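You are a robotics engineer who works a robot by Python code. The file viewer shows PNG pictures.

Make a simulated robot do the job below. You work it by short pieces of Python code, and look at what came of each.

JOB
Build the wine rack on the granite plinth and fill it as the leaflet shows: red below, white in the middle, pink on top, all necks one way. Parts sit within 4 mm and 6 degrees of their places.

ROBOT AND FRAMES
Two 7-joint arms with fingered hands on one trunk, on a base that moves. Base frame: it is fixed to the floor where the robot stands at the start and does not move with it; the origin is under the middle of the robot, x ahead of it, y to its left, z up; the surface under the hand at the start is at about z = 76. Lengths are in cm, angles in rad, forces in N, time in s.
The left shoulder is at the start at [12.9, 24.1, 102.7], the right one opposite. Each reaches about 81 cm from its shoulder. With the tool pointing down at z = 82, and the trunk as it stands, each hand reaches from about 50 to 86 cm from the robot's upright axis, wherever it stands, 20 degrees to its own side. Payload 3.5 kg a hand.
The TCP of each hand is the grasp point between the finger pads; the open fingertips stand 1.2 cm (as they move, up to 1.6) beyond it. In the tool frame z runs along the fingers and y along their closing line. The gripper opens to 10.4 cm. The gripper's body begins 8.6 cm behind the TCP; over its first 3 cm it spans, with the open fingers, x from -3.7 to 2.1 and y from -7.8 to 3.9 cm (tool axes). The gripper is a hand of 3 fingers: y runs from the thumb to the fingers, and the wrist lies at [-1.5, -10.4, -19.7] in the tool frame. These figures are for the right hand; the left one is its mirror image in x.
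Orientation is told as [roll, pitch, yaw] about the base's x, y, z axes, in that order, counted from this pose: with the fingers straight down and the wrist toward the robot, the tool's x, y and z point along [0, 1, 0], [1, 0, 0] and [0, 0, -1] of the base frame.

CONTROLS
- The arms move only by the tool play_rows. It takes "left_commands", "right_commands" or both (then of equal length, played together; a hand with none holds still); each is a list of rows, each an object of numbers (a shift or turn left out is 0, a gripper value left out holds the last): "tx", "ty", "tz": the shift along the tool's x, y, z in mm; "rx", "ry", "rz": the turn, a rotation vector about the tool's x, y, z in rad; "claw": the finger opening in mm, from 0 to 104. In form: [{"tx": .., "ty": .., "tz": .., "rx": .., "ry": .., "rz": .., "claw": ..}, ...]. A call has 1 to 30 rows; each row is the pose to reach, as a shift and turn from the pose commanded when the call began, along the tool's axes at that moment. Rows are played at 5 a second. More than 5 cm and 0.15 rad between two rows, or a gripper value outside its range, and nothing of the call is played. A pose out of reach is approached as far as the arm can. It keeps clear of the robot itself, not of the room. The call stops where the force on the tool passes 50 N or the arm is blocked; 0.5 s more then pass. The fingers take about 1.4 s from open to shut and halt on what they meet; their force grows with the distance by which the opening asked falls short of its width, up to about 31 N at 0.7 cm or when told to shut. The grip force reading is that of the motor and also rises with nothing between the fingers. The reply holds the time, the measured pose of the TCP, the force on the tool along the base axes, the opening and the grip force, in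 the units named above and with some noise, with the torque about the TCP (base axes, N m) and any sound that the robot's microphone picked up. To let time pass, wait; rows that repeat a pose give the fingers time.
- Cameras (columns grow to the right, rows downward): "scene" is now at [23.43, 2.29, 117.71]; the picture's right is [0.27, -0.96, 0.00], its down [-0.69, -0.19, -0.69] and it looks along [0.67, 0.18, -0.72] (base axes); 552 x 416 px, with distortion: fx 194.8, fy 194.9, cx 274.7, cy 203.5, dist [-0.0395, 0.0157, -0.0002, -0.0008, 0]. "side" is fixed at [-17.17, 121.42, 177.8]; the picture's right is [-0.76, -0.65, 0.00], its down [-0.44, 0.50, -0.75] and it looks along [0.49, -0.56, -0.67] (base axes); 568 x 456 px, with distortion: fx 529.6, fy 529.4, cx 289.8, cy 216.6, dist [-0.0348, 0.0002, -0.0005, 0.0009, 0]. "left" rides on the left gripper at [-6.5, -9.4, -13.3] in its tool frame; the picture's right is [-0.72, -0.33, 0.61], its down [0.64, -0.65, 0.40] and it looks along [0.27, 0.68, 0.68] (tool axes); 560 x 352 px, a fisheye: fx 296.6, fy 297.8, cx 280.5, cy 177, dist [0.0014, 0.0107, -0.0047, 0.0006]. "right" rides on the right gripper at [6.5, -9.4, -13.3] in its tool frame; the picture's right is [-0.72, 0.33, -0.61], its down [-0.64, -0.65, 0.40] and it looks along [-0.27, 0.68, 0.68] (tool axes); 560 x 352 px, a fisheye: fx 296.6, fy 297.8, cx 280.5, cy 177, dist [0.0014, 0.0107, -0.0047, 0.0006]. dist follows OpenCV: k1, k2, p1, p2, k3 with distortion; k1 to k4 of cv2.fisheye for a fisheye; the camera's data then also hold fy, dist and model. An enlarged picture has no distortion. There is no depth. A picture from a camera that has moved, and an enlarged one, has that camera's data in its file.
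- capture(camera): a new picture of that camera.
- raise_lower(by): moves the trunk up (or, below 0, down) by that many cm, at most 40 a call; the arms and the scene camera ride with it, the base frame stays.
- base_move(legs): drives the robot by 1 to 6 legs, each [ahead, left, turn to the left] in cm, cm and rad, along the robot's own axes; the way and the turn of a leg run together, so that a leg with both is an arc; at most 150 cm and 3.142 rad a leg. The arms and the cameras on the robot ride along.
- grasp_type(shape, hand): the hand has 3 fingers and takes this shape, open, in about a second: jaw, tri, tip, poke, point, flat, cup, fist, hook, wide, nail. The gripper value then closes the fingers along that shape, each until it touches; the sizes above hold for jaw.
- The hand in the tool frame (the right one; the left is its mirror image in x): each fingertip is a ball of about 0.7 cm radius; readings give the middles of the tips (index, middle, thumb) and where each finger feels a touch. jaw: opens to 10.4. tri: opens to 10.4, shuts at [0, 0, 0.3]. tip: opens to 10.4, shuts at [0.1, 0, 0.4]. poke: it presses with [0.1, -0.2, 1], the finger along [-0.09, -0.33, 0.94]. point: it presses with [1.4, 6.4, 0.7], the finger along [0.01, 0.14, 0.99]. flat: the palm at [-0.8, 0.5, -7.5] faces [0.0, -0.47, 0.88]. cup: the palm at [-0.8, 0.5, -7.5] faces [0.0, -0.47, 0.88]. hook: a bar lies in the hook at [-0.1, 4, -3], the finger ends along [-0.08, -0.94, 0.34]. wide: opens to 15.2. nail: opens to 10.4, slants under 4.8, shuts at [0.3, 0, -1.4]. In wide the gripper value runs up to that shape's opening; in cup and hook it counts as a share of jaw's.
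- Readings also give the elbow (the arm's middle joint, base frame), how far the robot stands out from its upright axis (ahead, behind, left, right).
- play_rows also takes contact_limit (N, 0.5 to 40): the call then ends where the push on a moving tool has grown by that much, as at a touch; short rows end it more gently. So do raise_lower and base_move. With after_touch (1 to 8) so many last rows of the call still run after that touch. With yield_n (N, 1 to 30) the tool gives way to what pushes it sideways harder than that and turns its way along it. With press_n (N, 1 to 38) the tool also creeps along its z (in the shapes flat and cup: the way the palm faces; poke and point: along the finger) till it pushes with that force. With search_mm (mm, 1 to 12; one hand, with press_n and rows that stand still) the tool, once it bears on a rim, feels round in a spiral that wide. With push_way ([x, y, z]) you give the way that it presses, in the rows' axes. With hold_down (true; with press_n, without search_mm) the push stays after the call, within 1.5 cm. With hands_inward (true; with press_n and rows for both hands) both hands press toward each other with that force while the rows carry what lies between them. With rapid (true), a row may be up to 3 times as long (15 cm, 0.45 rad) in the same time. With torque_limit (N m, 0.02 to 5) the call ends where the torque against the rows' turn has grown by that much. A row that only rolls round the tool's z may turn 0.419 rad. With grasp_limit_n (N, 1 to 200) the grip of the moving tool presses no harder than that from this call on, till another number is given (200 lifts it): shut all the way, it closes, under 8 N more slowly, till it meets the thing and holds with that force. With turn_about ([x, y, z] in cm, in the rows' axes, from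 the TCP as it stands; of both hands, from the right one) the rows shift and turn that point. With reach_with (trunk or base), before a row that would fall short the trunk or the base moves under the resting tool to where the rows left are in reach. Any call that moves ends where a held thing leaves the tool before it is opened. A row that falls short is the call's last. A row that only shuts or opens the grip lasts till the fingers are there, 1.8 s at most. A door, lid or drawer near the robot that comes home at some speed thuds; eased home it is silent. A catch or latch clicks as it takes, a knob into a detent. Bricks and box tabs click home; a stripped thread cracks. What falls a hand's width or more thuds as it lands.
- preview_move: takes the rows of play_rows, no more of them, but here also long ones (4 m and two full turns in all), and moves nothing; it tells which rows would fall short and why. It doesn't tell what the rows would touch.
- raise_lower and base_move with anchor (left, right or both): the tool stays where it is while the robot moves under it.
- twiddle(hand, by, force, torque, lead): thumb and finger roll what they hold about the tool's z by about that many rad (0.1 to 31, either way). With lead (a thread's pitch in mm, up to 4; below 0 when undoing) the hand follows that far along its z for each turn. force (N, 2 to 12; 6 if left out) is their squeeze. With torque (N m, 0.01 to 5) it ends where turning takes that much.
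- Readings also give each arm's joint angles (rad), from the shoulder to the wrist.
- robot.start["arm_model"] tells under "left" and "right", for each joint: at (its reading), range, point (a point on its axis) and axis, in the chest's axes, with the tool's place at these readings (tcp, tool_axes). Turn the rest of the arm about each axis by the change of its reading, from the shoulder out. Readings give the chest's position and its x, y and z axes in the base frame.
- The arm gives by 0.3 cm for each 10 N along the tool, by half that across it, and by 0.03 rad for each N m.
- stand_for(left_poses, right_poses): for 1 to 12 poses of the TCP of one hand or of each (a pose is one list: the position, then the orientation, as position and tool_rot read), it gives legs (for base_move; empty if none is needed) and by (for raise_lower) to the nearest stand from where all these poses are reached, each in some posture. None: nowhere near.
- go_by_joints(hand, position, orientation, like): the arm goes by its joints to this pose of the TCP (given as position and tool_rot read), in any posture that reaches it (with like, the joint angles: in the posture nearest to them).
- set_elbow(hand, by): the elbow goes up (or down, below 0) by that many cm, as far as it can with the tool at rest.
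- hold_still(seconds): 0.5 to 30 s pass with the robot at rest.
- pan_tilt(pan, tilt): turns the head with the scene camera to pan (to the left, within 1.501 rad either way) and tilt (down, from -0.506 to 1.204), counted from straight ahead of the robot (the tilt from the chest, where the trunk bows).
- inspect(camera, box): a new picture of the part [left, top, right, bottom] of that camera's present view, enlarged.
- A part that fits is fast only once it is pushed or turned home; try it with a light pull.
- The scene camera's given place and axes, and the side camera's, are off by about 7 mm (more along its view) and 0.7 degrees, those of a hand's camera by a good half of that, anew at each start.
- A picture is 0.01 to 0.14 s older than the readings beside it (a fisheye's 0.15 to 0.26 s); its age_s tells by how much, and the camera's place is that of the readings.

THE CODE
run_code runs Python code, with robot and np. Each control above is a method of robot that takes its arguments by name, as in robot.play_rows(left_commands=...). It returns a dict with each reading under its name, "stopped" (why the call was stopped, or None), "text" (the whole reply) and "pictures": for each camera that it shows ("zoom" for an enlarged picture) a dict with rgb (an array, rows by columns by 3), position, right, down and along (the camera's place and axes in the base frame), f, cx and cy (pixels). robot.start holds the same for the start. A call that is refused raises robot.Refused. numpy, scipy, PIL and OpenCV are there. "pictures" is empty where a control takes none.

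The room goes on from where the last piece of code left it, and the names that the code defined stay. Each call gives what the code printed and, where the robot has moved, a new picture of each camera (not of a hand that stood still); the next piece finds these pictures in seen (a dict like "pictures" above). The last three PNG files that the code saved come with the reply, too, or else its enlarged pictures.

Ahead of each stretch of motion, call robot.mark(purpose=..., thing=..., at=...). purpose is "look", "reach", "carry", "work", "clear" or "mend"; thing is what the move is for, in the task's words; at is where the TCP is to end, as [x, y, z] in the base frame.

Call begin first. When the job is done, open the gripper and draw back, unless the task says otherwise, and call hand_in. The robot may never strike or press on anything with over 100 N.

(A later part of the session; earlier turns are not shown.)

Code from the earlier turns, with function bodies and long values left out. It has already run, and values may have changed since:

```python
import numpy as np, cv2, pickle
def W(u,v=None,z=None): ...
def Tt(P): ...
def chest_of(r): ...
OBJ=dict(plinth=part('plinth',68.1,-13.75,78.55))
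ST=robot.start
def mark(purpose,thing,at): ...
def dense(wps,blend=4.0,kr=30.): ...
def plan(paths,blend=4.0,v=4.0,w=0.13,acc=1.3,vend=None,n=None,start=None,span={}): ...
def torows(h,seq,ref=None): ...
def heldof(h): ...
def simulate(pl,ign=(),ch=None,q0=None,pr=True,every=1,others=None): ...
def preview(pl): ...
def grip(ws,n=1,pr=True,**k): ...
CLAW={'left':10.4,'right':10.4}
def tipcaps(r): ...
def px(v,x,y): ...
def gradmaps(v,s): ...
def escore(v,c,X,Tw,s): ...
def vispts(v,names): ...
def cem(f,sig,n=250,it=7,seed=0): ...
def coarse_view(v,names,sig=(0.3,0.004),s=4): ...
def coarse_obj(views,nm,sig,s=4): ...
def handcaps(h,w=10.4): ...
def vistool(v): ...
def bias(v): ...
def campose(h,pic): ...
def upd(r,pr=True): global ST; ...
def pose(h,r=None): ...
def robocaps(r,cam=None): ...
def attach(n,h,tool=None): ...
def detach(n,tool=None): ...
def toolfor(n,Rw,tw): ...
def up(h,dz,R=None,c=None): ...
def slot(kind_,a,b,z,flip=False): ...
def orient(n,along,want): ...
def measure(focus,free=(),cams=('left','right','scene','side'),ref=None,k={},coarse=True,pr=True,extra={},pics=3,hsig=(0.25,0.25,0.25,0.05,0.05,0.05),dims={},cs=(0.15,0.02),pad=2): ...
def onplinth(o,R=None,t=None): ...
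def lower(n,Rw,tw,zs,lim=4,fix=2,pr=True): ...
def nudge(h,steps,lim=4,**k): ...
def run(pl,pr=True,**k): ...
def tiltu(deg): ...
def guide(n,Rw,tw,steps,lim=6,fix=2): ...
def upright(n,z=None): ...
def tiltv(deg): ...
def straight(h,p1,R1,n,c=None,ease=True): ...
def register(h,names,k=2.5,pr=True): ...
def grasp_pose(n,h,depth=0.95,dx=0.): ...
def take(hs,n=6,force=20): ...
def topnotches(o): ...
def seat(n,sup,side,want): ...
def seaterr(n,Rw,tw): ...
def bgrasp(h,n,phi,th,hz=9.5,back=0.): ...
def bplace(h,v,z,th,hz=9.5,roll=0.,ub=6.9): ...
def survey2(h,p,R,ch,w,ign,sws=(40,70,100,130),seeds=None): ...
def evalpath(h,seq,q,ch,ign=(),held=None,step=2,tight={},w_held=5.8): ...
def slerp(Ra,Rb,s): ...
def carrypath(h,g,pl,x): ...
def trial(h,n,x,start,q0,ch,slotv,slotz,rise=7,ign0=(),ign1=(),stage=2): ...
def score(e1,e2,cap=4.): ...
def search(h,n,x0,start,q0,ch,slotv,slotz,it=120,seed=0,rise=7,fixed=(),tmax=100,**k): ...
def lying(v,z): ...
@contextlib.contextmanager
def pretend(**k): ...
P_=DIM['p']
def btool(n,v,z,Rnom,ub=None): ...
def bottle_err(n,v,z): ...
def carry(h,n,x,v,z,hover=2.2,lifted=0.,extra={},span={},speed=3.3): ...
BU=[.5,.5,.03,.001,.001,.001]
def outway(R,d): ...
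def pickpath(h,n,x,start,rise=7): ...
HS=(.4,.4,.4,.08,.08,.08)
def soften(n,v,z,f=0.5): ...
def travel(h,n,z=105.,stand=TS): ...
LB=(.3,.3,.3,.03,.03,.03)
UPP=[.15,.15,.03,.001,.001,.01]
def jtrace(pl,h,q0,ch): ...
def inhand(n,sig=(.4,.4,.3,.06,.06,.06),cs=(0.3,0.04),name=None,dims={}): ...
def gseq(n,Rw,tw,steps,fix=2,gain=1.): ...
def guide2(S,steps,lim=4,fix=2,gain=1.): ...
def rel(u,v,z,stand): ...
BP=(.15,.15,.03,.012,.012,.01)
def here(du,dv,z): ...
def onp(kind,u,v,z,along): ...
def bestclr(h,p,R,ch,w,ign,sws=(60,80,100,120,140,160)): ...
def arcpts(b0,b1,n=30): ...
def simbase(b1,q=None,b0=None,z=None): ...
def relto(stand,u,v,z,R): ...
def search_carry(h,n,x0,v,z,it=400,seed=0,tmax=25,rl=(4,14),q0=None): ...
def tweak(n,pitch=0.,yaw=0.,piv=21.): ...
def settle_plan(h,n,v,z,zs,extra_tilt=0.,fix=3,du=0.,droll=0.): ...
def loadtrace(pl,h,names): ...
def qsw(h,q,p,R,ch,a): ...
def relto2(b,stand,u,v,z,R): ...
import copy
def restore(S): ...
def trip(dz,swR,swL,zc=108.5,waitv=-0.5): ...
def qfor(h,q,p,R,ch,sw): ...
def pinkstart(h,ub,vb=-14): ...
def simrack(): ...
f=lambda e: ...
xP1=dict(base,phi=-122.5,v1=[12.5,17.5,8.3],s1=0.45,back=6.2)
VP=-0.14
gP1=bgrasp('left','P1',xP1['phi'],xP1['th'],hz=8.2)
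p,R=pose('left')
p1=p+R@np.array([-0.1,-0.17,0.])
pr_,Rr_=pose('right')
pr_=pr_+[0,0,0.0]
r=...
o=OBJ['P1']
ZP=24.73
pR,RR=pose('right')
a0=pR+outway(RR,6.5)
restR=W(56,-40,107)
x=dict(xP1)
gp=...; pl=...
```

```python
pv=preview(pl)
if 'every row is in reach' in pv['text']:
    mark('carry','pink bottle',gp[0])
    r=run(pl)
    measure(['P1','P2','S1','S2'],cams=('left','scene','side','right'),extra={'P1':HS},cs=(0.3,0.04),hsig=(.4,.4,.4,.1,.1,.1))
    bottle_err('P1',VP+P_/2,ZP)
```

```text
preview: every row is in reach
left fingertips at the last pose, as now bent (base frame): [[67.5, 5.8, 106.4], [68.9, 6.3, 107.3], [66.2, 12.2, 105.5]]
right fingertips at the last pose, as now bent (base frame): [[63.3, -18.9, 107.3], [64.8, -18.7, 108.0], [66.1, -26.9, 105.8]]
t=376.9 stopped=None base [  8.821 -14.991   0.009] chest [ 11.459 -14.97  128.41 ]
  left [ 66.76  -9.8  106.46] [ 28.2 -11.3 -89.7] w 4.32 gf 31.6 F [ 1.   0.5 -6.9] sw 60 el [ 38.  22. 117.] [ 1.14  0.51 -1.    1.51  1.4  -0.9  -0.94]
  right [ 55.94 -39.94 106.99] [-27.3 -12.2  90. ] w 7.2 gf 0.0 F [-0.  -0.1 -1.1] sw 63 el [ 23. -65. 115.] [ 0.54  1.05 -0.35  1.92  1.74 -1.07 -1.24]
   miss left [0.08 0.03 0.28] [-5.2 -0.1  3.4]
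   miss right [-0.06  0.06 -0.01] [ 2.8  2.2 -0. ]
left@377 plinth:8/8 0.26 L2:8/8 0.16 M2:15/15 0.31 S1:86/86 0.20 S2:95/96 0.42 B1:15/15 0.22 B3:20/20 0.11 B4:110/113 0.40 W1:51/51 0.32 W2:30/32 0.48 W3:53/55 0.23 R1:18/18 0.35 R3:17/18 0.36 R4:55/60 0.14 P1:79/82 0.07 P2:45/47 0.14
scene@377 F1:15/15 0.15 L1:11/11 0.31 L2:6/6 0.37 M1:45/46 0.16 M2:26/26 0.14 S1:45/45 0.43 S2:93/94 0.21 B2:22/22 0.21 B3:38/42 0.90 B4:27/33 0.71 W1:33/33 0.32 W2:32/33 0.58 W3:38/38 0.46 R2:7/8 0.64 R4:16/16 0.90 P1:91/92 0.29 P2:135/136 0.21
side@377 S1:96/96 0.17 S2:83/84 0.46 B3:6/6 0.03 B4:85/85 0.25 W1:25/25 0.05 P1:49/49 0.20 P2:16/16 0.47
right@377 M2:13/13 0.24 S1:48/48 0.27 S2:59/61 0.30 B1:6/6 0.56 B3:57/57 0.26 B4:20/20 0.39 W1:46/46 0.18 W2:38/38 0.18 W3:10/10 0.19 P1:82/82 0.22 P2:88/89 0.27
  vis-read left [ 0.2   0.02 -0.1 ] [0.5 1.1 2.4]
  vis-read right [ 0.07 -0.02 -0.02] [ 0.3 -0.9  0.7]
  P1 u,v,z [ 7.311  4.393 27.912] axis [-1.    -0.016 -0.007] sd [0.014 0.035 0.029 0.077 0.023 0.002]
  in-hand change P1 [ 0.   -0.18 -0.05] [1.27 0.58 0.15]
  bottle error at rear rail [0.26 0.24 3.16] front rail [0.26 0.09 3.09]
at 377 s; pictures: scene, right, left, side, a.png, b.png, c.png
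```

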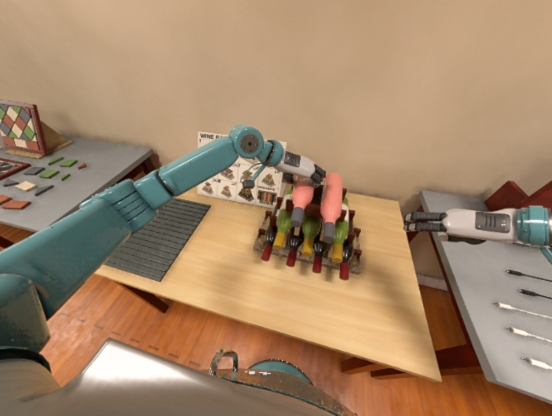

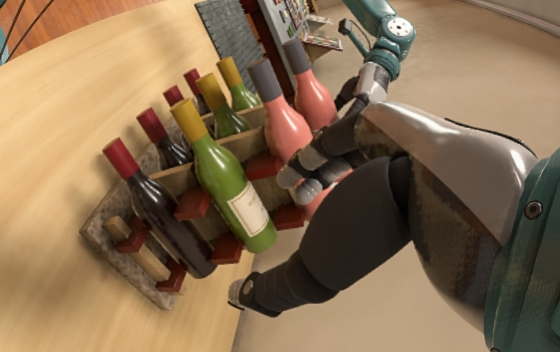

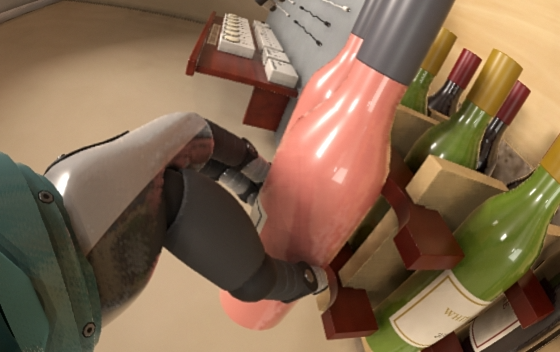

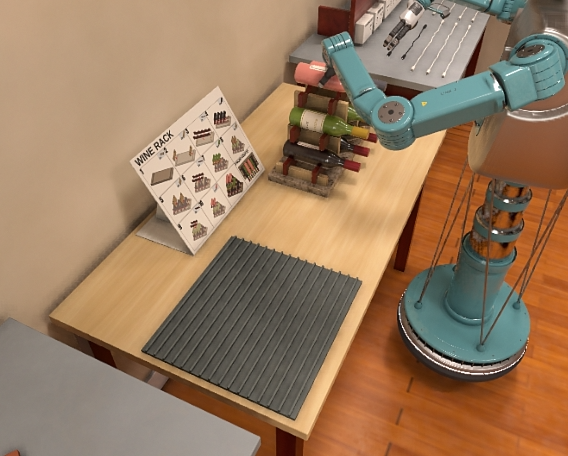

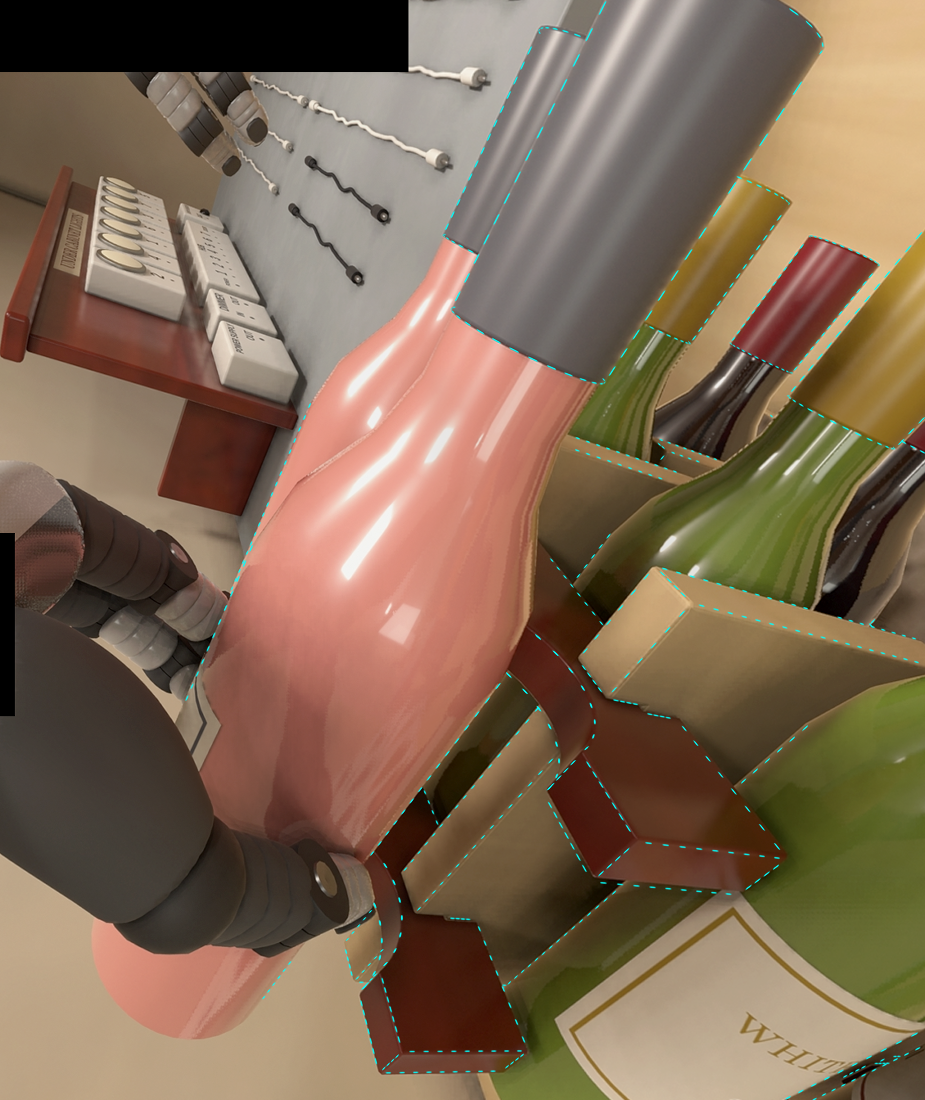

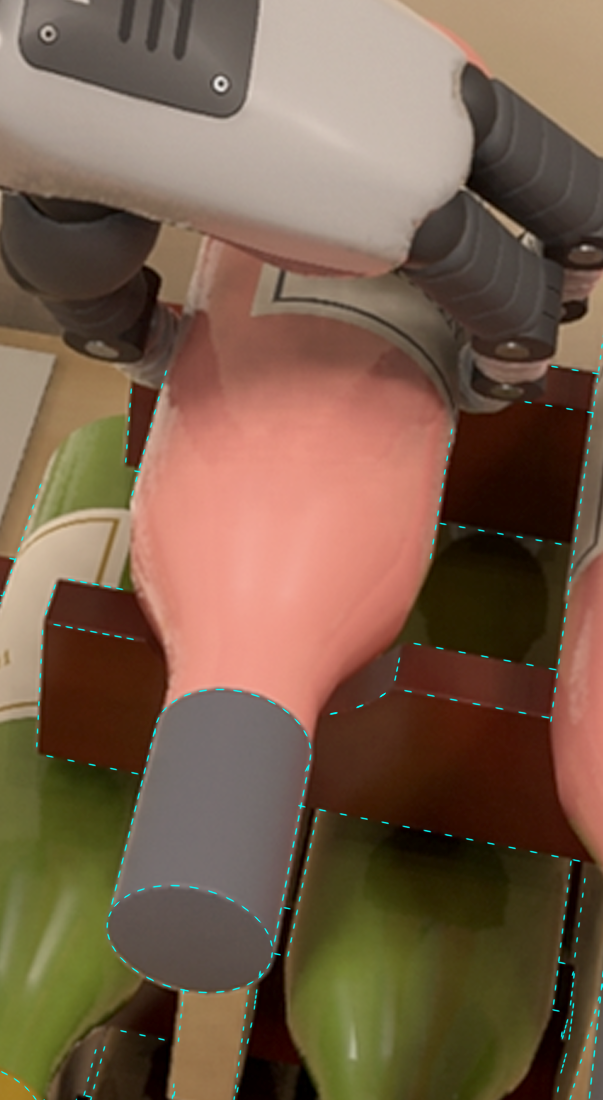

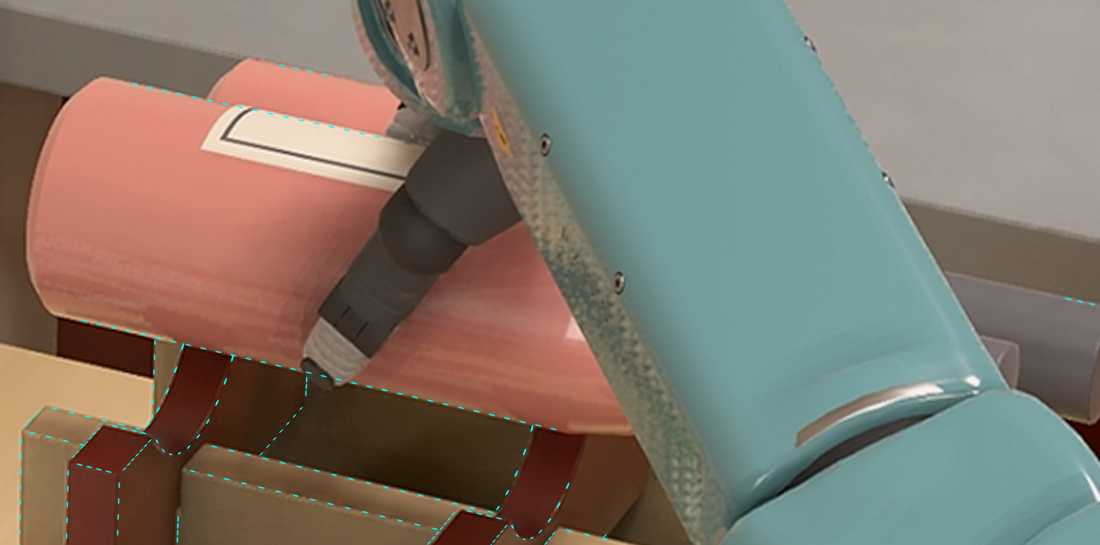

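```python
pl=settle_plan('left','P1',VP+P_/2,ZP,[2.6,2.1,1.6,1.15,0.8,0.5,0.3,0.15,0.02,-0.1,-0.2,-0.27],fix=3,du=0.0)
q,mn,er=simulate(pl,ign=('P1',))
if mn[('l.idx3','P2')][0]>0.8 if ('l.idx3','P2') in mn else True:
    mark('carry','pink bottle',pl['left'][-1][0])
    r=run(pl,contact_limit=6.5)
    measure(['P1','P2','S1','S2'],cams=('left','scene','side','right'),extra={'P1':HS},pics=2)
    bottle_err('P1',VP+P_/2,ZP)
```

```text
rows 12 | l.load-S1 -0.2@11, l.load-S2 -0.2@11, l.load-B4 0.1@11, l.idx2-P2 1.2@11, l.idx3-P2 1.4@6, l.th2-S2 2.0@11, l.th3-S2 2.1@9, l.th3-B4 2.7@11, l.load-P2 2.7@7
   left ikerr 0.01 end [ 1.09  0.5  -1.01  1.47  1.41 -0.86 -1.03] sw 60 margin [1.83 0.9  1.55 1.01 1.45 1.11 1.98] maxstep 0.01
t=379.5 stopped=None base [  8.821 -14.991   0.009] chest [ 11.428 -14.971 128.41 ]
  left [ 66.6   -9.97 103.25] [ 27.6 -11.1 -90.5] w 4.33 gf 30.7 F [ 0.9 -0.2 -2. ] sw 60 el [ 38.  21. 115.] [ 1.09  0.5  -1.01  1.48  1.4  -0.87 -1.  ]
  right [ 55.92 -39.94 107.  ] [-27.3 -12.2  90. ] w 7.2 gf 0.0 F [ 0.3 -1.  -0.2] sw 63 el [ 23. -65. 115.] [ 0.54  1.05 -0.35  1.92  1.74 -1.07 -1.24]
   miss left [-0.11 -0.04  0.27] [ 3.3  1.9 -2.5]
left@380 L2:7/7 0.10 M2:8/8 0.16 S1:62/62 0.17 S2:62/62 0.39 B1:12/12 0.20 B2:3/3 0.55 B3:4/4 0.23 B4:55/55 0.13 W1:50/50 0.36 W3:40/43 0.31 R1:15/15 0.39 R3:8/8 0.07 R4:32/34 0.10 P1:70/71 0.09 P2:51/54 0.08
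scene@380 F1:15/15 0.14 L1:11/11 0.19 L2:6/6 0.27 M1:56/56 0.18 M2:27/27 0.16 S1:31/33 0.15 S2:82/82 0.14 B2:21/21 0.25 B3:31/32 0.95 B4:28/32 0.28 W1:34/34 0.35 W2:32/33 0.57 W3:38/38 0.40 R2:5/6 0.77 R4:16/16 0.90 P1:86/92 0.32 P2:134/138 0.37
side@380 S1:62/64 0.23 S2:59/63 0.67 B4:49/50 0.09 W1:25/25 0.09 P1:35/35 0.33 P2:29/29 0.38
right@380 M2:11/11 0.52 S1:48/48 0.31 S2:56/56 0.31 B1:6/6 0.63 B3:55/57 0.20 B4:18/20 0.39 W1:44/44 0.34 W2:38/38 0.20 W3:10/10 0.18 P1:65/67 0.23 P2:86/89 0.26
  vis-read left [0.04 0.04 0.04] [0.6 0.4 1.5]
  vis-read right [ 0.08  0.   -0.03] [ 0.2 -1.2  1. ]
  P1 u,v,z [ 7.069  3.905 24.849] axis [-1.     0.022 -0.004] sd [0.014 0.037 0.031 0.077 0.02  0.002]
  in-hand change P1 [ 0.1   0.21 -0.01] [-0.86  0.12  0.97]
  bottle error at rear rail [ 0.02 -0.16  0.11] front rail [0.02 0.05 0.07]
at 380 s; pictures: scene, left, side, a.png, b.png
```

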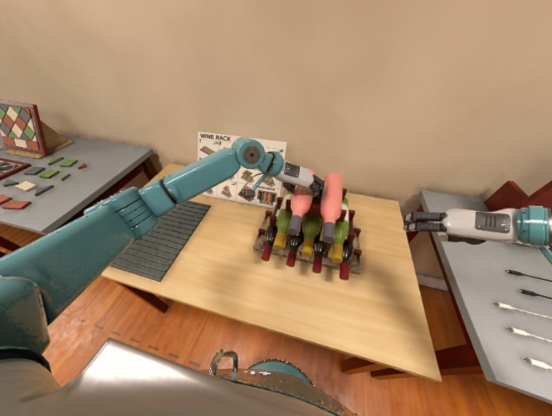

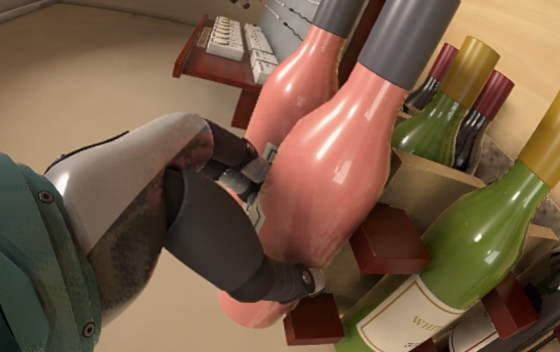

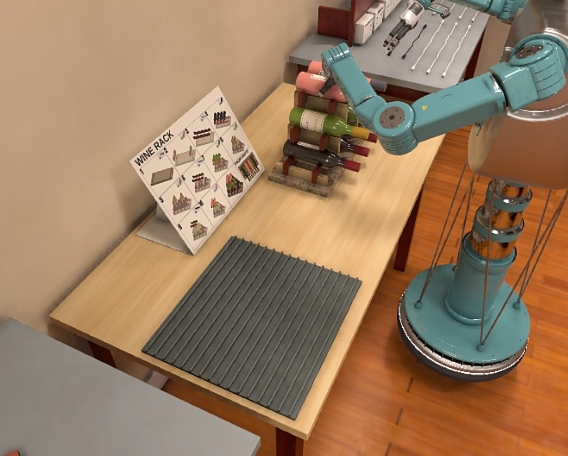

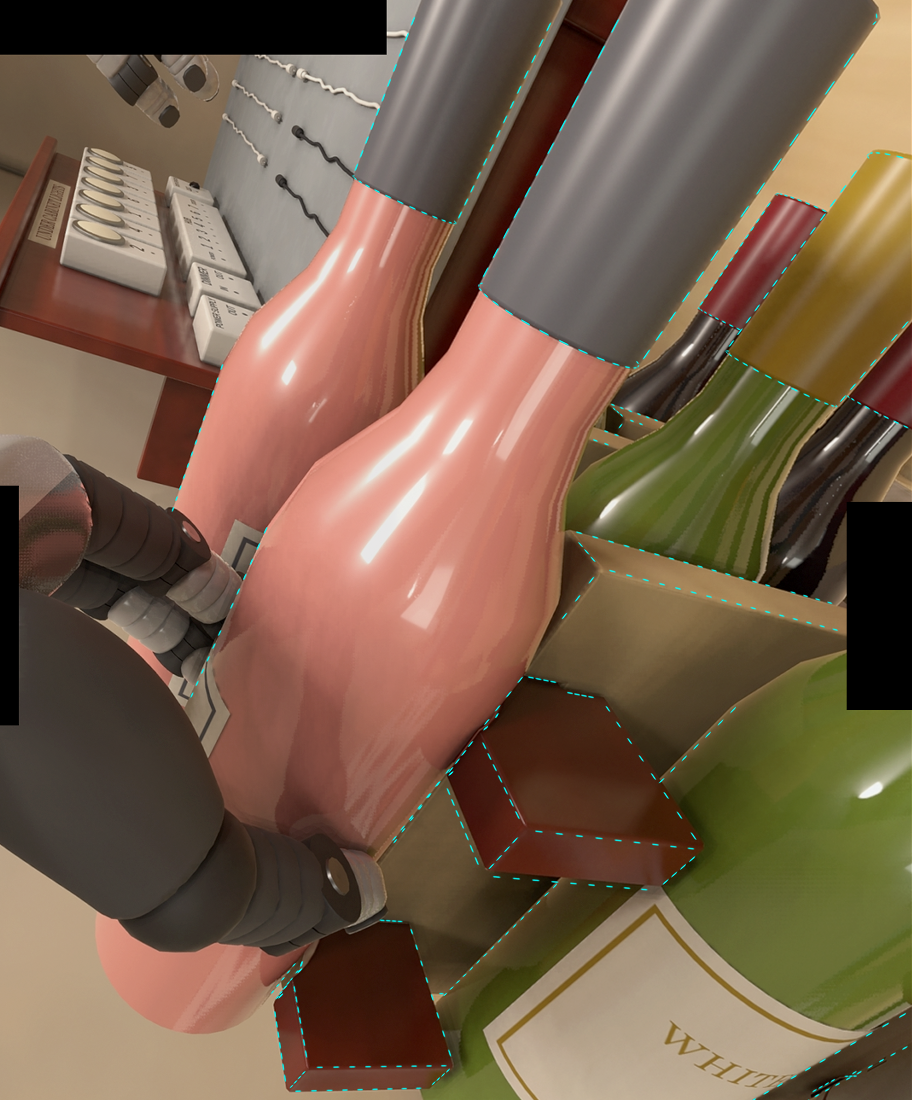

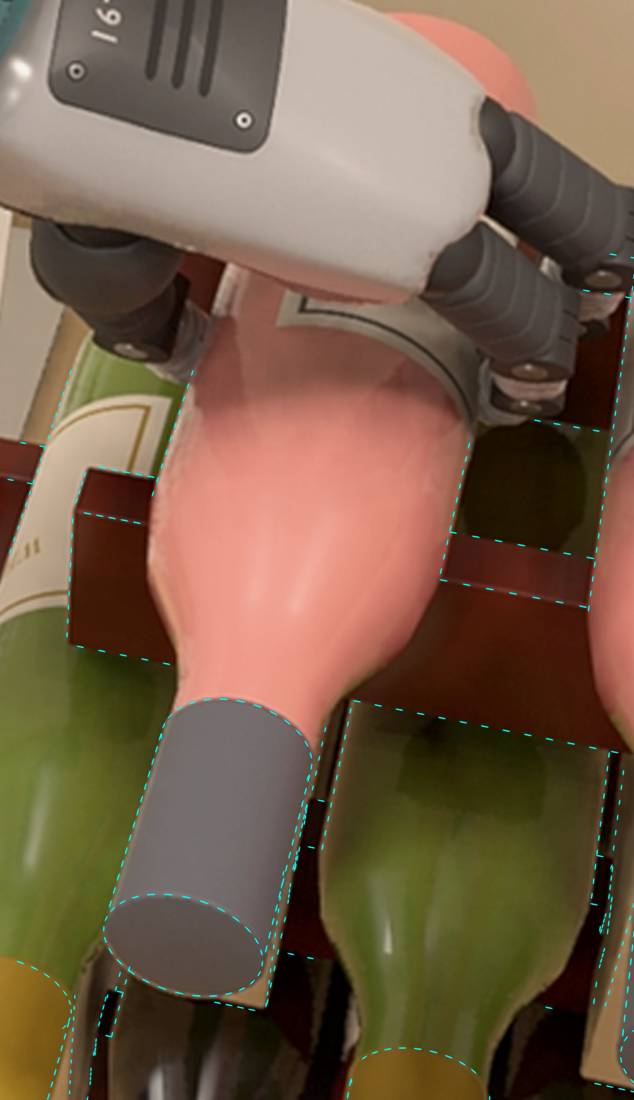

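```python
detach('P1')
restL=W(56,12,107)
mark('clear','pink bottle',restL)
grip({'left':6.7},n=2)
measure(['P1','P2','S1','S2'],free=['P1'],cams=('left','scene','side','right'),extra={'P1':LB},pics=1,cs=(0.2,0.02))
pL,RL=pose('left')
a0=pL+outway(RL,2.8)+W(0,0.2,0);a1=pL+outway(RL,7)
pl=plan({'left':[(a0,RL,6.7),(a1,RL,7.0),(restL,RL,7.0)]},blend=4,v=3.4)
q,mn,er=simulate(pl)
for i,(p,R,c) in enumerate(pl['left'][:5]):
    print(i,Tt(p).round(2),round(c,2)); simulate({'left':[(p,R,c)]})
```

```text
t=381.8 stopped=None base [  8.821 -14.991   0.009] chest [ 11.406 -14.975 128.41 ]
  left [ 66.46  -9.95 103.35] [ 27.4 -11.1 -90.6] w 6.7 gf 0.0 F [ 0.4 -0.1 -0.7] sw 60 el [ 38.  21. 115.] [ 1.09  0.49 -1.01  1.48  1.4  -0.88 -1.01]
  right [ 55.9  -39.95 107.01] [-27.3 -12.2  90. ] w 7.2 gf 0.1 F [ 0.1 -0.2  0.5] sw 63 el [ 23. -65. 115.] [ 0.54  1.05 -0.35  1.92  1.74 -1.07 -1.24]
   tips left [[-0.57, 4.16, 0.37], [1.11, 4.06, 0.42], [-0.01, -4.22, 0.24]] []
left@382 L2:7/7 0.08 M2:8/8 0.19 S1:48/48 0.18 S2:58/62 0.27 B1:12/12 0.23 B2:3/3 0.40 B3:4/4 0.21 B4:45/45 0.10 W1:49/49 0.42 W3:38/41 0.28 R1:14/14 0.35 R3:6/6 0.07 R4:32/34 0.10 P1:67/69 0.09 P2:49/52 0.08
scene@382 F1:15/15 0.19 L1:11/11 0.26 L2:6/6 0.24 M1:44/44 0.14 M2:26/26 0.11 S1:27/28 0.10 S2:80/80 0.18 B2:21/22 0.24 B3:33/33 0.84 B4:8/9 0.49 W1:33/33 0.35 W2:29/30 0.55 W3:38/38 0.43 R2:6/6 0.67 R4:16/16 0.94 P1:104/105 0.30 P2:133/133 0.37
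side@382 S1:56/62 0.29 S2:59/63 0.71 B4:44/45 0.10 W1:25/25 0.04 P1:33/33 0.36 P2:28/29 0.36
right@382 M2:11/11 0.55 S1:46/46 0.31 S2:55/56 0.27 B1:6/6 0.58 B3:55/57 0.20 B4:20/20 0.33 W1:44/44 0.28 W2:38/38 0.21 W3:9/9 0.15 P1:66/66 0.15 P2:89/89 0.33
  vis-read left [ 0.2  -0.02 -0.04] [ 1.1 -0.4  2.3]
  vis-read right [ 0.08 -0.01 -0.03] [ 0.4 -0.8  1. ]
  P1 u,v,z [ 7.066  4.081 24.752] axis [-1.     0.002  0.   ] sd [0.014 0.033 0.028 0.029 0.008 0.002]
rows 11 | l.th3-P1 0.4@0, l.idx3-P2 1.2@0, l.idx3-P1 1.3@1, l.th3-S2 2.5@0, l.th3-B4 4.0@0, l.th3-S1 4.5@0, l.idx3-B3 5.4@0, l.th3-W1 5.5@0, l.idx3-W3 7.0@0
   left ikerr 0.01 end [ 0.79  1.21 -0.71  1.86  1.94 -0.93 -1.37] sw 76 margin [1.78 0.9  1.56 0.65 0.92 1.02 1.63] maxstep 0.10
0 [ 66.66  -9.75 104.16] 6.7
rows 1 | l.th3-P1 0.4@0, l.idx3-P2 1.2@0, l.th3-S2 2.5@0, l.th3-B4 4.0@0, l.th3-S1 4.5@0, l.idx3-B3 5.4@0, l.th3-W1 5.5@0, l.idx3-W3 7.0@0, l.idx3-W2 10.1@0
   left ikerr 0.01 end [ 1.11  0.5  -1.    1.48  1.41 -0.89 -1.01] sw 60 margin [1.86 0.9  1.56 1.04 1.45 1.12 1.99] maxstep 0.00
1 [ 66.66  -9.26 106.26] 6.71
rows 1 | l.idx3-P1 1.3@0, l.idx3-P2 2.6@0, l.th3-S2 3.9@0, l.th3-S1 5.5@0, l.th3-B4 5.9@0, l.idx3-B3 7.4@0, l.th3-W1 7.6@0, l.idx3-W3 9.1@0, l.idx3-W2 12.1@0
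   left ikerr 0.00 end [ 1.14  0.51 -0.99  1.5   1.43 -0.93 -0.99] sw 60 margin [1.83 0.92 1.58 1.02 1.43 1.08 2.02] maxstep 0.00
2 [ 66.46  -8.34 109.34] 6.97
rows 1 | l.idx3-P1 3.5@0, l.idx3-P2 5.2@0, l.th3-S2 6.5@0, l.th3-S1 7.8@0, l.th3-B4 9.0@0, l.idx3-B3 10.5@0, l.th3-W1 10.7@0, l.idx3-W3 12.3@0, l.idx3-W2 15.1@0
   left ikerr 0.01 end [ 1.19  0.54 -0.97  1.53  1.46 -0.98 -0.95] sw 60 margin [1.78 0.94 1.6  0.98 1.41 1.03 2.05] maxstep 0.00
3 [ 65.02  -5.44 109.69] 7.0
rows 1 | l.idx3-P1 3.3@0, l.th3-S2 7.3@0, l.idx3-P2 7.6@0, l.idx3-B4 9.6@0, l.th3-S1 9.7@0, l.th3-W1 11.6@0, l.idx3-B3 12.4@0, l.idx3-W3 13.2@0, l.th3-M1 15.6@0
   left ikerr 0.01 end [ 1.16  0.64 -0.94  1.62  1.5  -0.99 -0.96] sw 61 margin [1.81 1.04 1.63 0.9  1.36 1.02 2.04] maxstep 0.00
4 [ 63.48  -2.47 109.23] 7.0
rows 1 | l.idx3-P1 3.6@0, l.idx3-S2 7.3@0, l.idx3-B4 9.5@0, l.idx3-P2 9.8@0, l.mid3-S1 10.8@0, l.idx3-W1 12.1@0, l.idx3-W3 13.8@0, l.idx3-B3 14.1@0, l.th3-M1 15.2@0
   left ikerr 0.00 end [ 1.11  0.74 -0.91  1.69  1.55 -0.99 -0.99] sw 63 margin [1.86 1.14 1.66 0.82 1.32 1.02 2.01] maxstep 0.00
at 382 s; pictures: scene, left, side, a.png
```

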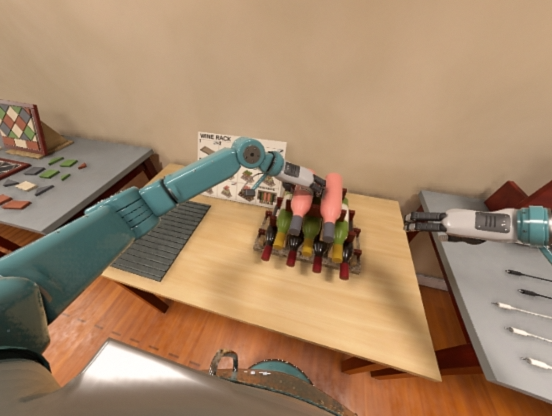

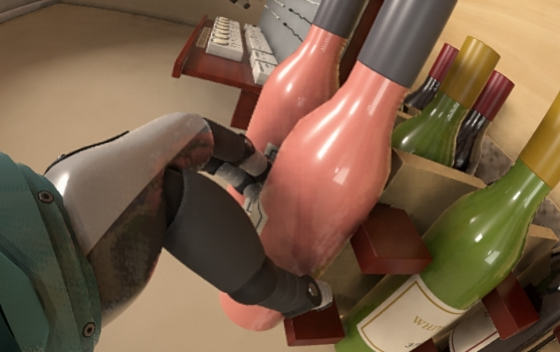

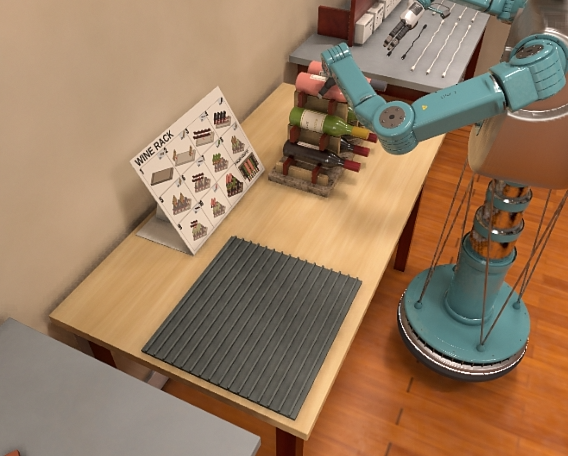

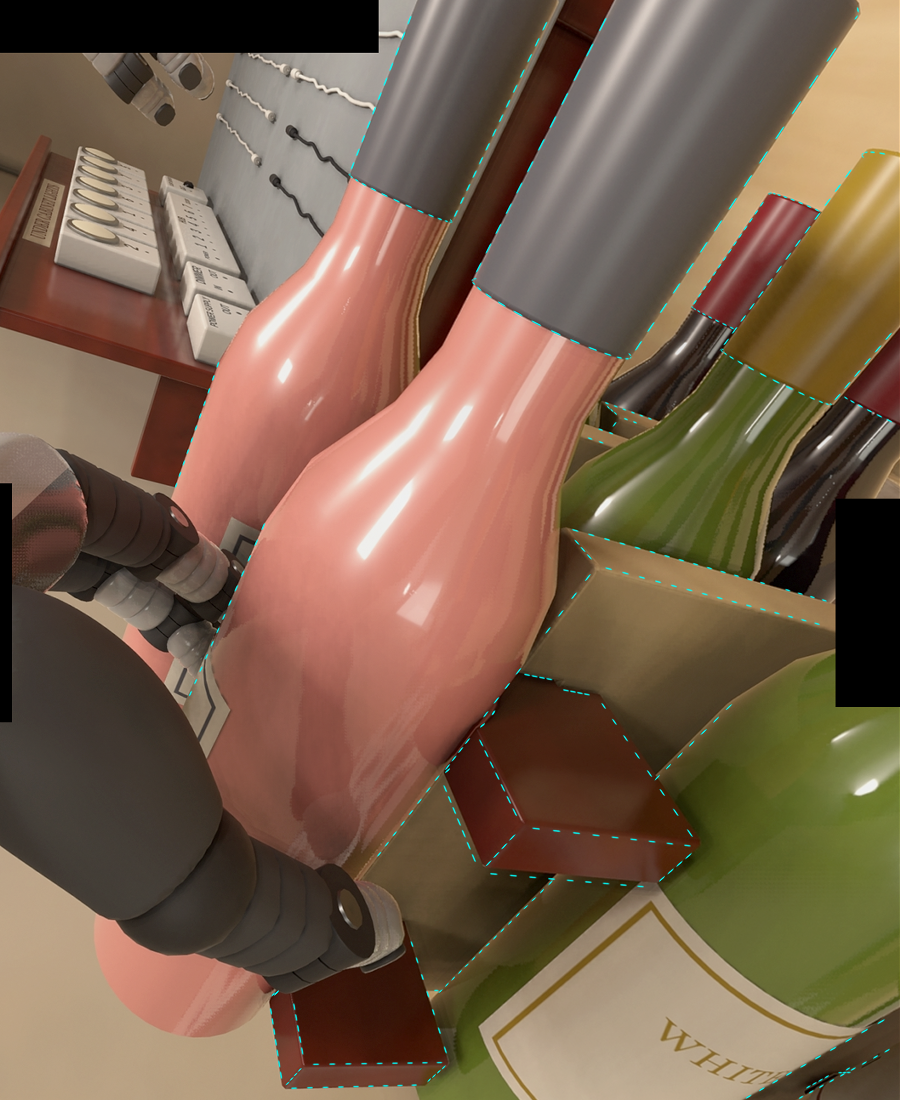

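```python
r=run(pl)
BEF=copy.deepcopy(OBJ)
names=['F1','F2','L1','L2','R1','R2','R3','R4','B1','B2','M1','M2','W1','W2','W3','B3','B4','S1','S2','P1','P2']
ex={n:(LB if OBJ[n]['kind']=='bottle' else (BP if n[0]=='B' else UPP)) for n in names}
measure(names+['plinth'],free=names,extra=ex,cs=(0.1,0.01),pics=4)
```

```text
t=384.9 stopped=None base [  8.821 -14.991   0.009] chest [ 11.406 -14.975 128.39 ]
  left [ 56.    12.26 106.44] [ 27.7 -11.1 -90.5] w 6.83 gf 0.0 F [-0.5 -0.4  0. ] sw 76 el [ 23.  37. 120.] [ 0.76  1.21 -0.69  1.86  1.94 -0.92 -1.39]
  right [ 55.96 -39.98 106.97] [-27.3 -12.2  90. ] w 7.2 gf 0.0 F [0.7 0.4 0.8] sw 63 el [ 23. -65. 115.] [ 0.54  1.05 -0.35  1.92  1.74 -1.07 -1.24]
   miss left [-0.    0.26 -0.56] [-1.8 -4.3  0.5]
left@385 plinth:150/152 0.33 F2:87/93 0.22 L1:68/68 0.26 L2:67/67 0.22 M1:63/63 0.15 M2:61/62 0.20 S1:36/36 0.15 S2:55/55 0.20 B1:12/12 0.41 B2:61/61 0.31 B3:18/20 0.50 B4:42/42 0.15 W1:121/123 0.24 W2:72/73 0.22 W3:75/75 0.31 R1:128/128 0.22 R2:72/73 0.38 R3:49/49 0.36 R4:52/58 0.48 P1:79/80 0.14 P2:73/73 0.16
right@385 plinth:148/153 0.12 F1:93/93 0.24 F2:3/3 0.75 L1:64/64 0.24 L2:59/62 0.19 M1:61/62 0.14 M2:62/63 0.18 S1:49/49 0.22 S2:54/56 0.08 B1:56/57 0.24 B2:12/12 0.31 B3:44/45 0.19 B4:20/20 0.26 W1:70/72 0.18 W2:123/123 0.23 W3:74/74 0.09 R1:53/56 0.34 R2:47/48 0.28 R3:72/72 0.28 R4:123/124 0.15 P1:68/68 0.19 P2:86/87 0.14
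scene@385 plinth:157/161 0.46 F1:53/54 0.35 F2:58/58 0.40 L1:75/75 0.23 L2:55/55 0.14 M1:72/72 0.14 M2:49/49 0.13 S1:70/70 0.18 S2:81/81 0.15 B1:36/37 0.12 B2:32/34 0.18 B3:37/38 0.14 B4:8/8 0.15 W1:102/105 0.22 W2:102/106 0.22 W3:91/91 0.31 R1:100/100 0.43 R2:79/79 0.30 R3:76/76 0.27 R4:97/97 0.41 P1:137/138 0.30 P2:138/138 0.20
side@385 plinth:150/153 0.35 F2:97/97 0.24 L1:66/66 0.14 L2:66/66 0.22 M1:44/44 0.15 M2:61/62 0.15 S1:59/64 0.22 B2:71/71 0.20 B4:28/28 0.12 W1:53/54 0.27 R1:121/122 0.23 R2:73/73 0.29 P1:32/32 0.28 P2:87/87 0.14
  vis-read left [0.02 0.01 0.08] [-1.1  0.5 -0.4]
  vis-read right [-0.03 -0.04  0.04] [ 0.2 -0.1  1.8]
  F1 u,v,z [ -0.037 -17.089  -1.162] yaw -0.04 up-lean(u,v) [-0.06 -0.12] deg sd [0.021 0.019 0.022 0.001 0.001 0.002]
  F2 u,v,z [-0.094 16.969 -1.101] yaw -0.02 up-lean(u,v) [-0.13  0.15] deg sd [0.02  0.016 0.019 0.001 0.001 0.002]
  L1 u,v,z [-4.838 -0.07   0.661] yaw 0.16 up-lean(u,v) [ 0.04 -0.16] deg sd [0.014 0.015 0.017 0.001 0.001 0.001]
  L2 u,v,z [ 4.714 -0.07   0.667] yaw 0.11 up-lean(u,v) [ 0.04 -0.06] deg sd [0.017 0.016 0.016 0.001 0.001 0.001]
  R1 u,v,z [ 7.042 12.669  6.359] axis [-1.     0.001 -0.001] sd [0.017 0.035 0.038 0.029 0.008 0.002]
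  R2 u,v,z [7.14  4.184 6.561] axis [-1.    -0.001 -0.011] sd [0.032 0.101 0.129 0.029 0.01  0.005]
  R3 u,v,z [ 7.124 -4.398  6.483] axis [-1.     0.003 -0.008] sd [0.031 0.097 0.149 0.029 0.01  0.005]
  R4 u,v,z [  7.033 -12.701   5.947] axis [-1.    -0.006  0.017] sd [0.018 0.032 0.044 0.029 0.009 0.002]
  B1 u,v,z [-0.027 -8.46   2.386] yaw 0.84 up-lean(u,v) [0.06 0.1 ] deg sd [0.034 0.046 0.027 0.005 0.004 0.005]
  B2 u,v,z [-0.045  8.34   2.41 ] yaw -0.35 up-lean(u,v) [ 0.04 -0.08] deg sd [0.025 0.037 0.025 0.004 0.003 0.003]
  M1 u,v,z [-4.918 -0.12   9.882] yaw 0.02 up-lean(u,v) [-0.15  0.03] deg sd [0.015 0.017 0.015 0.001 0.001 0.001]
  M2 u,v,z [ 4.702 -0.104  9.875] yaw 0.07 up-lean(u,v) [-0.05 -0.11] deg sd [0.017 0.018 0.014 0.001 0.001 0.001]
  W1 u,v,z [ 6.995  8.468 15.578] axis [-1.    -0.002 -0.004] sd [0.017 0.03  0.027 0.029 0.008 0.002]
  W2 u,v,z [ 7.124 -8.673 15.547] axis [-1.     0.002 -0.003] sd [0.017 0.03  0.031 0.029 0.008 0.002]
  W3 u,v,z [ 6.922 -0.142 15.554] axis [-1.     0.001 -0.005] sd [0.022 0.056 0.105 0.029 0.009 0.003]
  B3 u,v,z [-0.099 -4.308 11.542] yaw 0.10 up-lean(u,v) [0.21 0.13] deg sd [0.032 0.034 0.025 0.005 0.004 0.005]
  B4 u,v,z [-0.09   3.99  11.618] yaw -0.35 up-lean(u,v) [0.03 0.37] deg sd [0.029 0.055 0.023 0.006 0.004 0.005]
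  S1 u,v,z [ 4.671 -0.163 19.102] yaw -0.01 up-lean(u,v) [-0.29 -0.03] deg sd [0.018 0.021 0.015 0.001 0.001 0.002]
  S2 u,v,z [-4.961 -0.14  19.072] yaw -0.14 up-lean(u,v) [-0.03 -0.03] deg sd [0.018 0.021 0.015 0.001 0.001 0.002]
  P1 u,v,z [ 7.011  4.054 24.767] axis [-1.     0.004 -0.002] sd [0.018 0.025 0.027 0.029 0.008 0.001]
  P2 u,v,z [ 6.872 -4.408 24.739] axis [-1.    -0.    -0.001] sd [0.016 0.027 0.026 0.029 0.008 0.001]
at 385 s; pictures: scene, left, side, a.png, b.png, c.png
```

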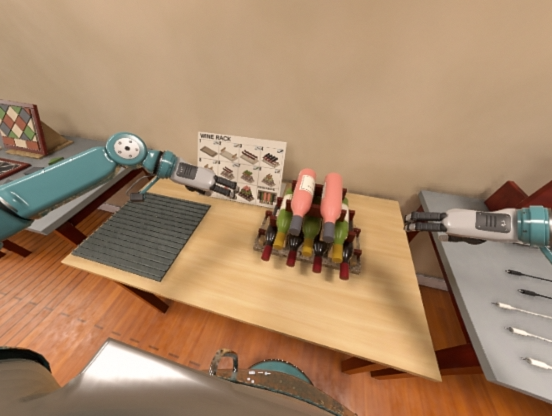

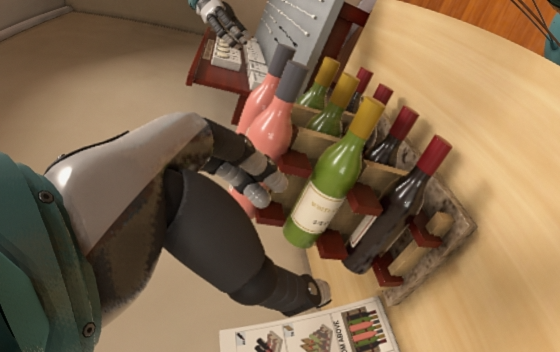

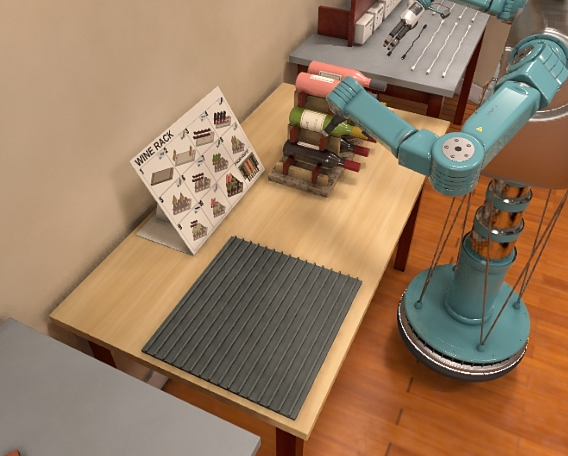

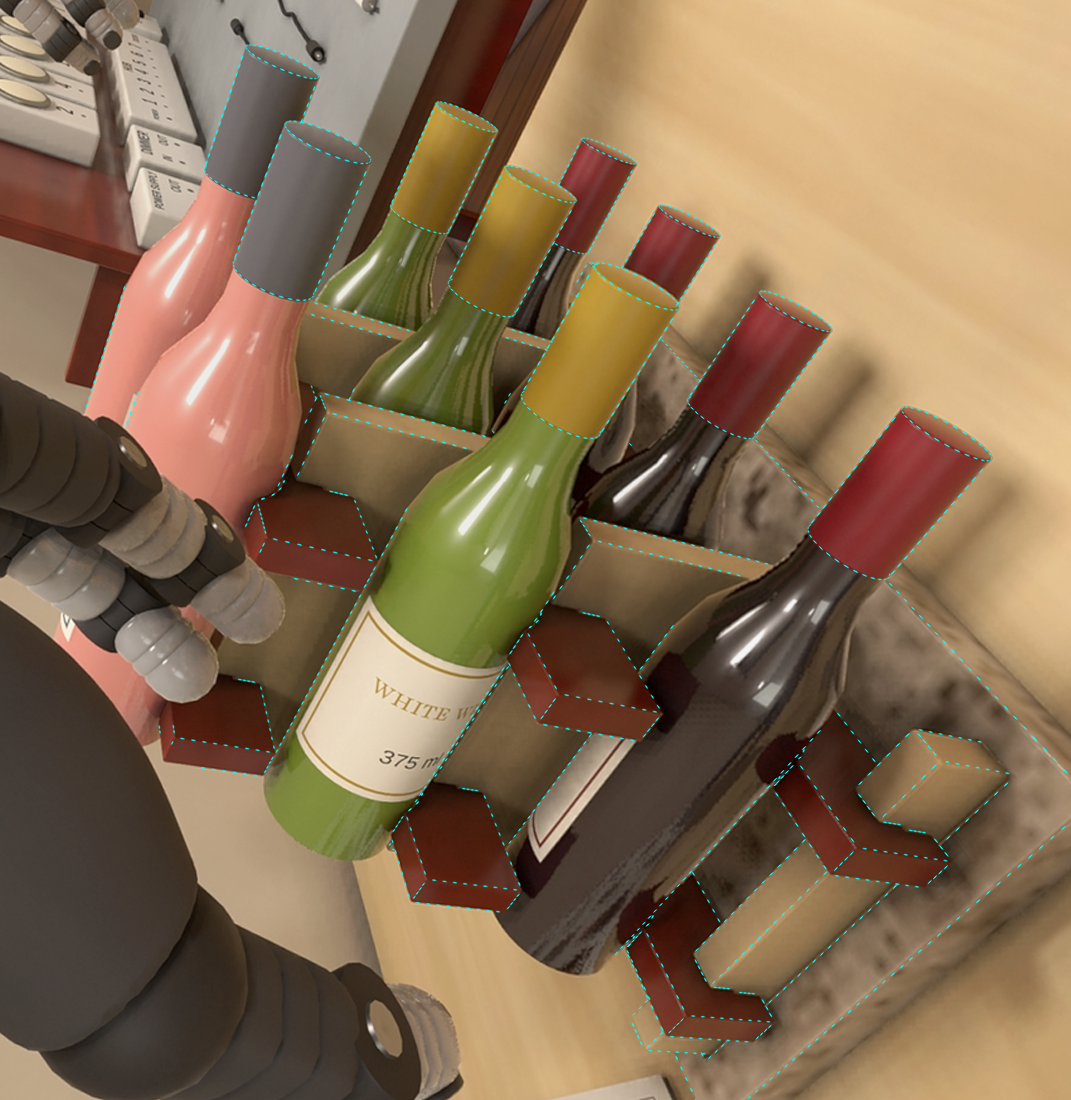

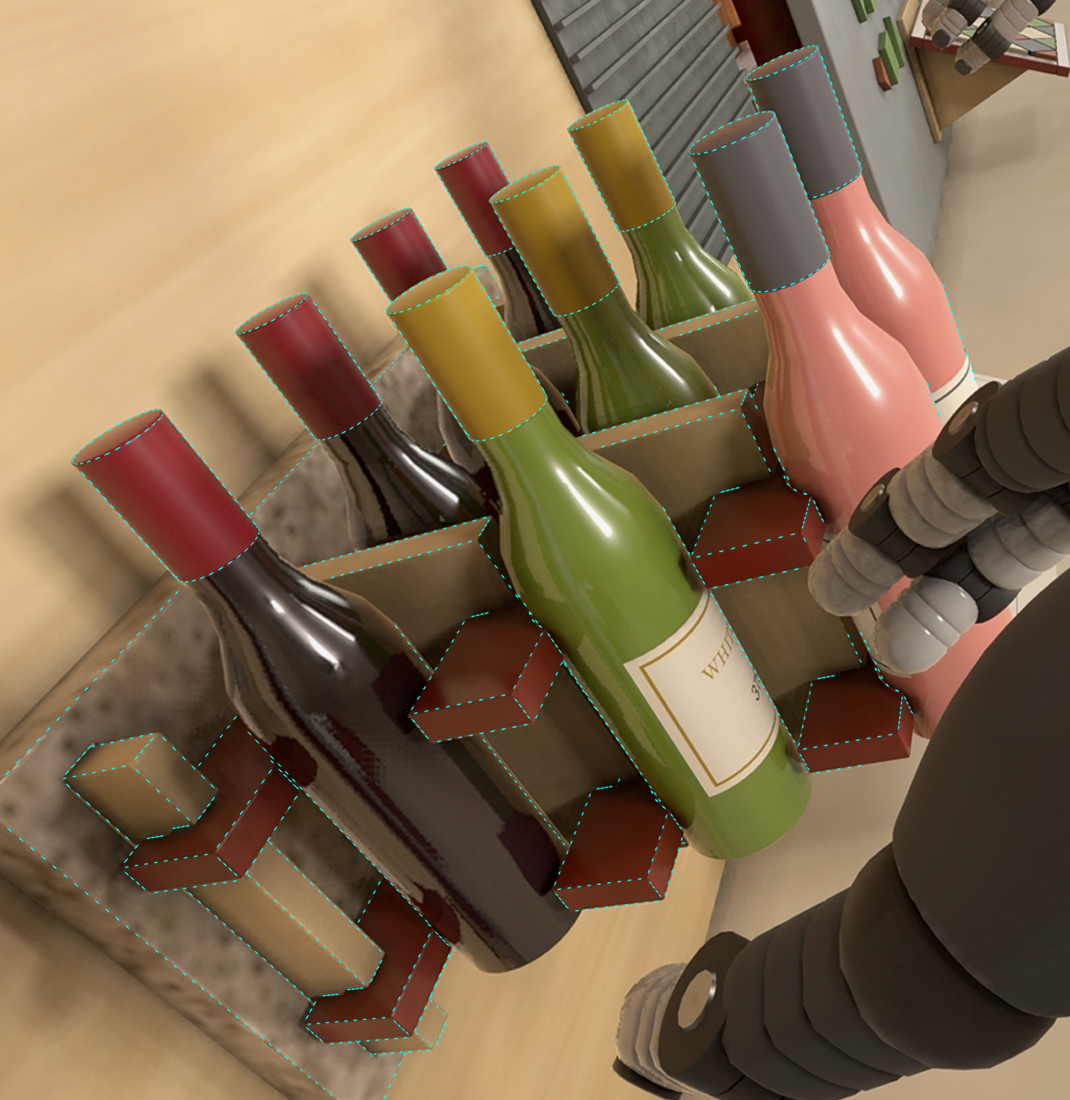

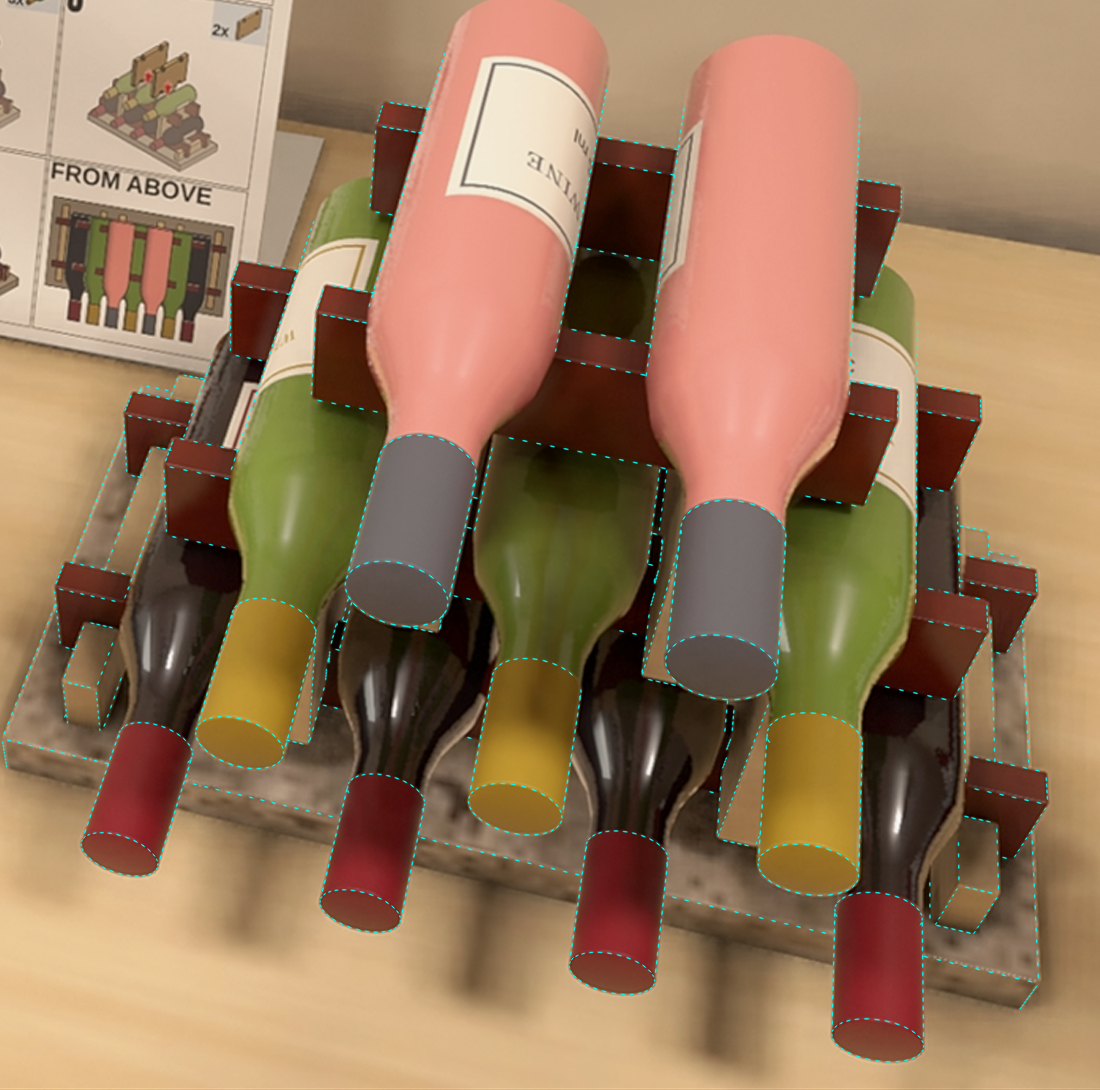

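Request:
hand_in()

```text
Handed in.
```

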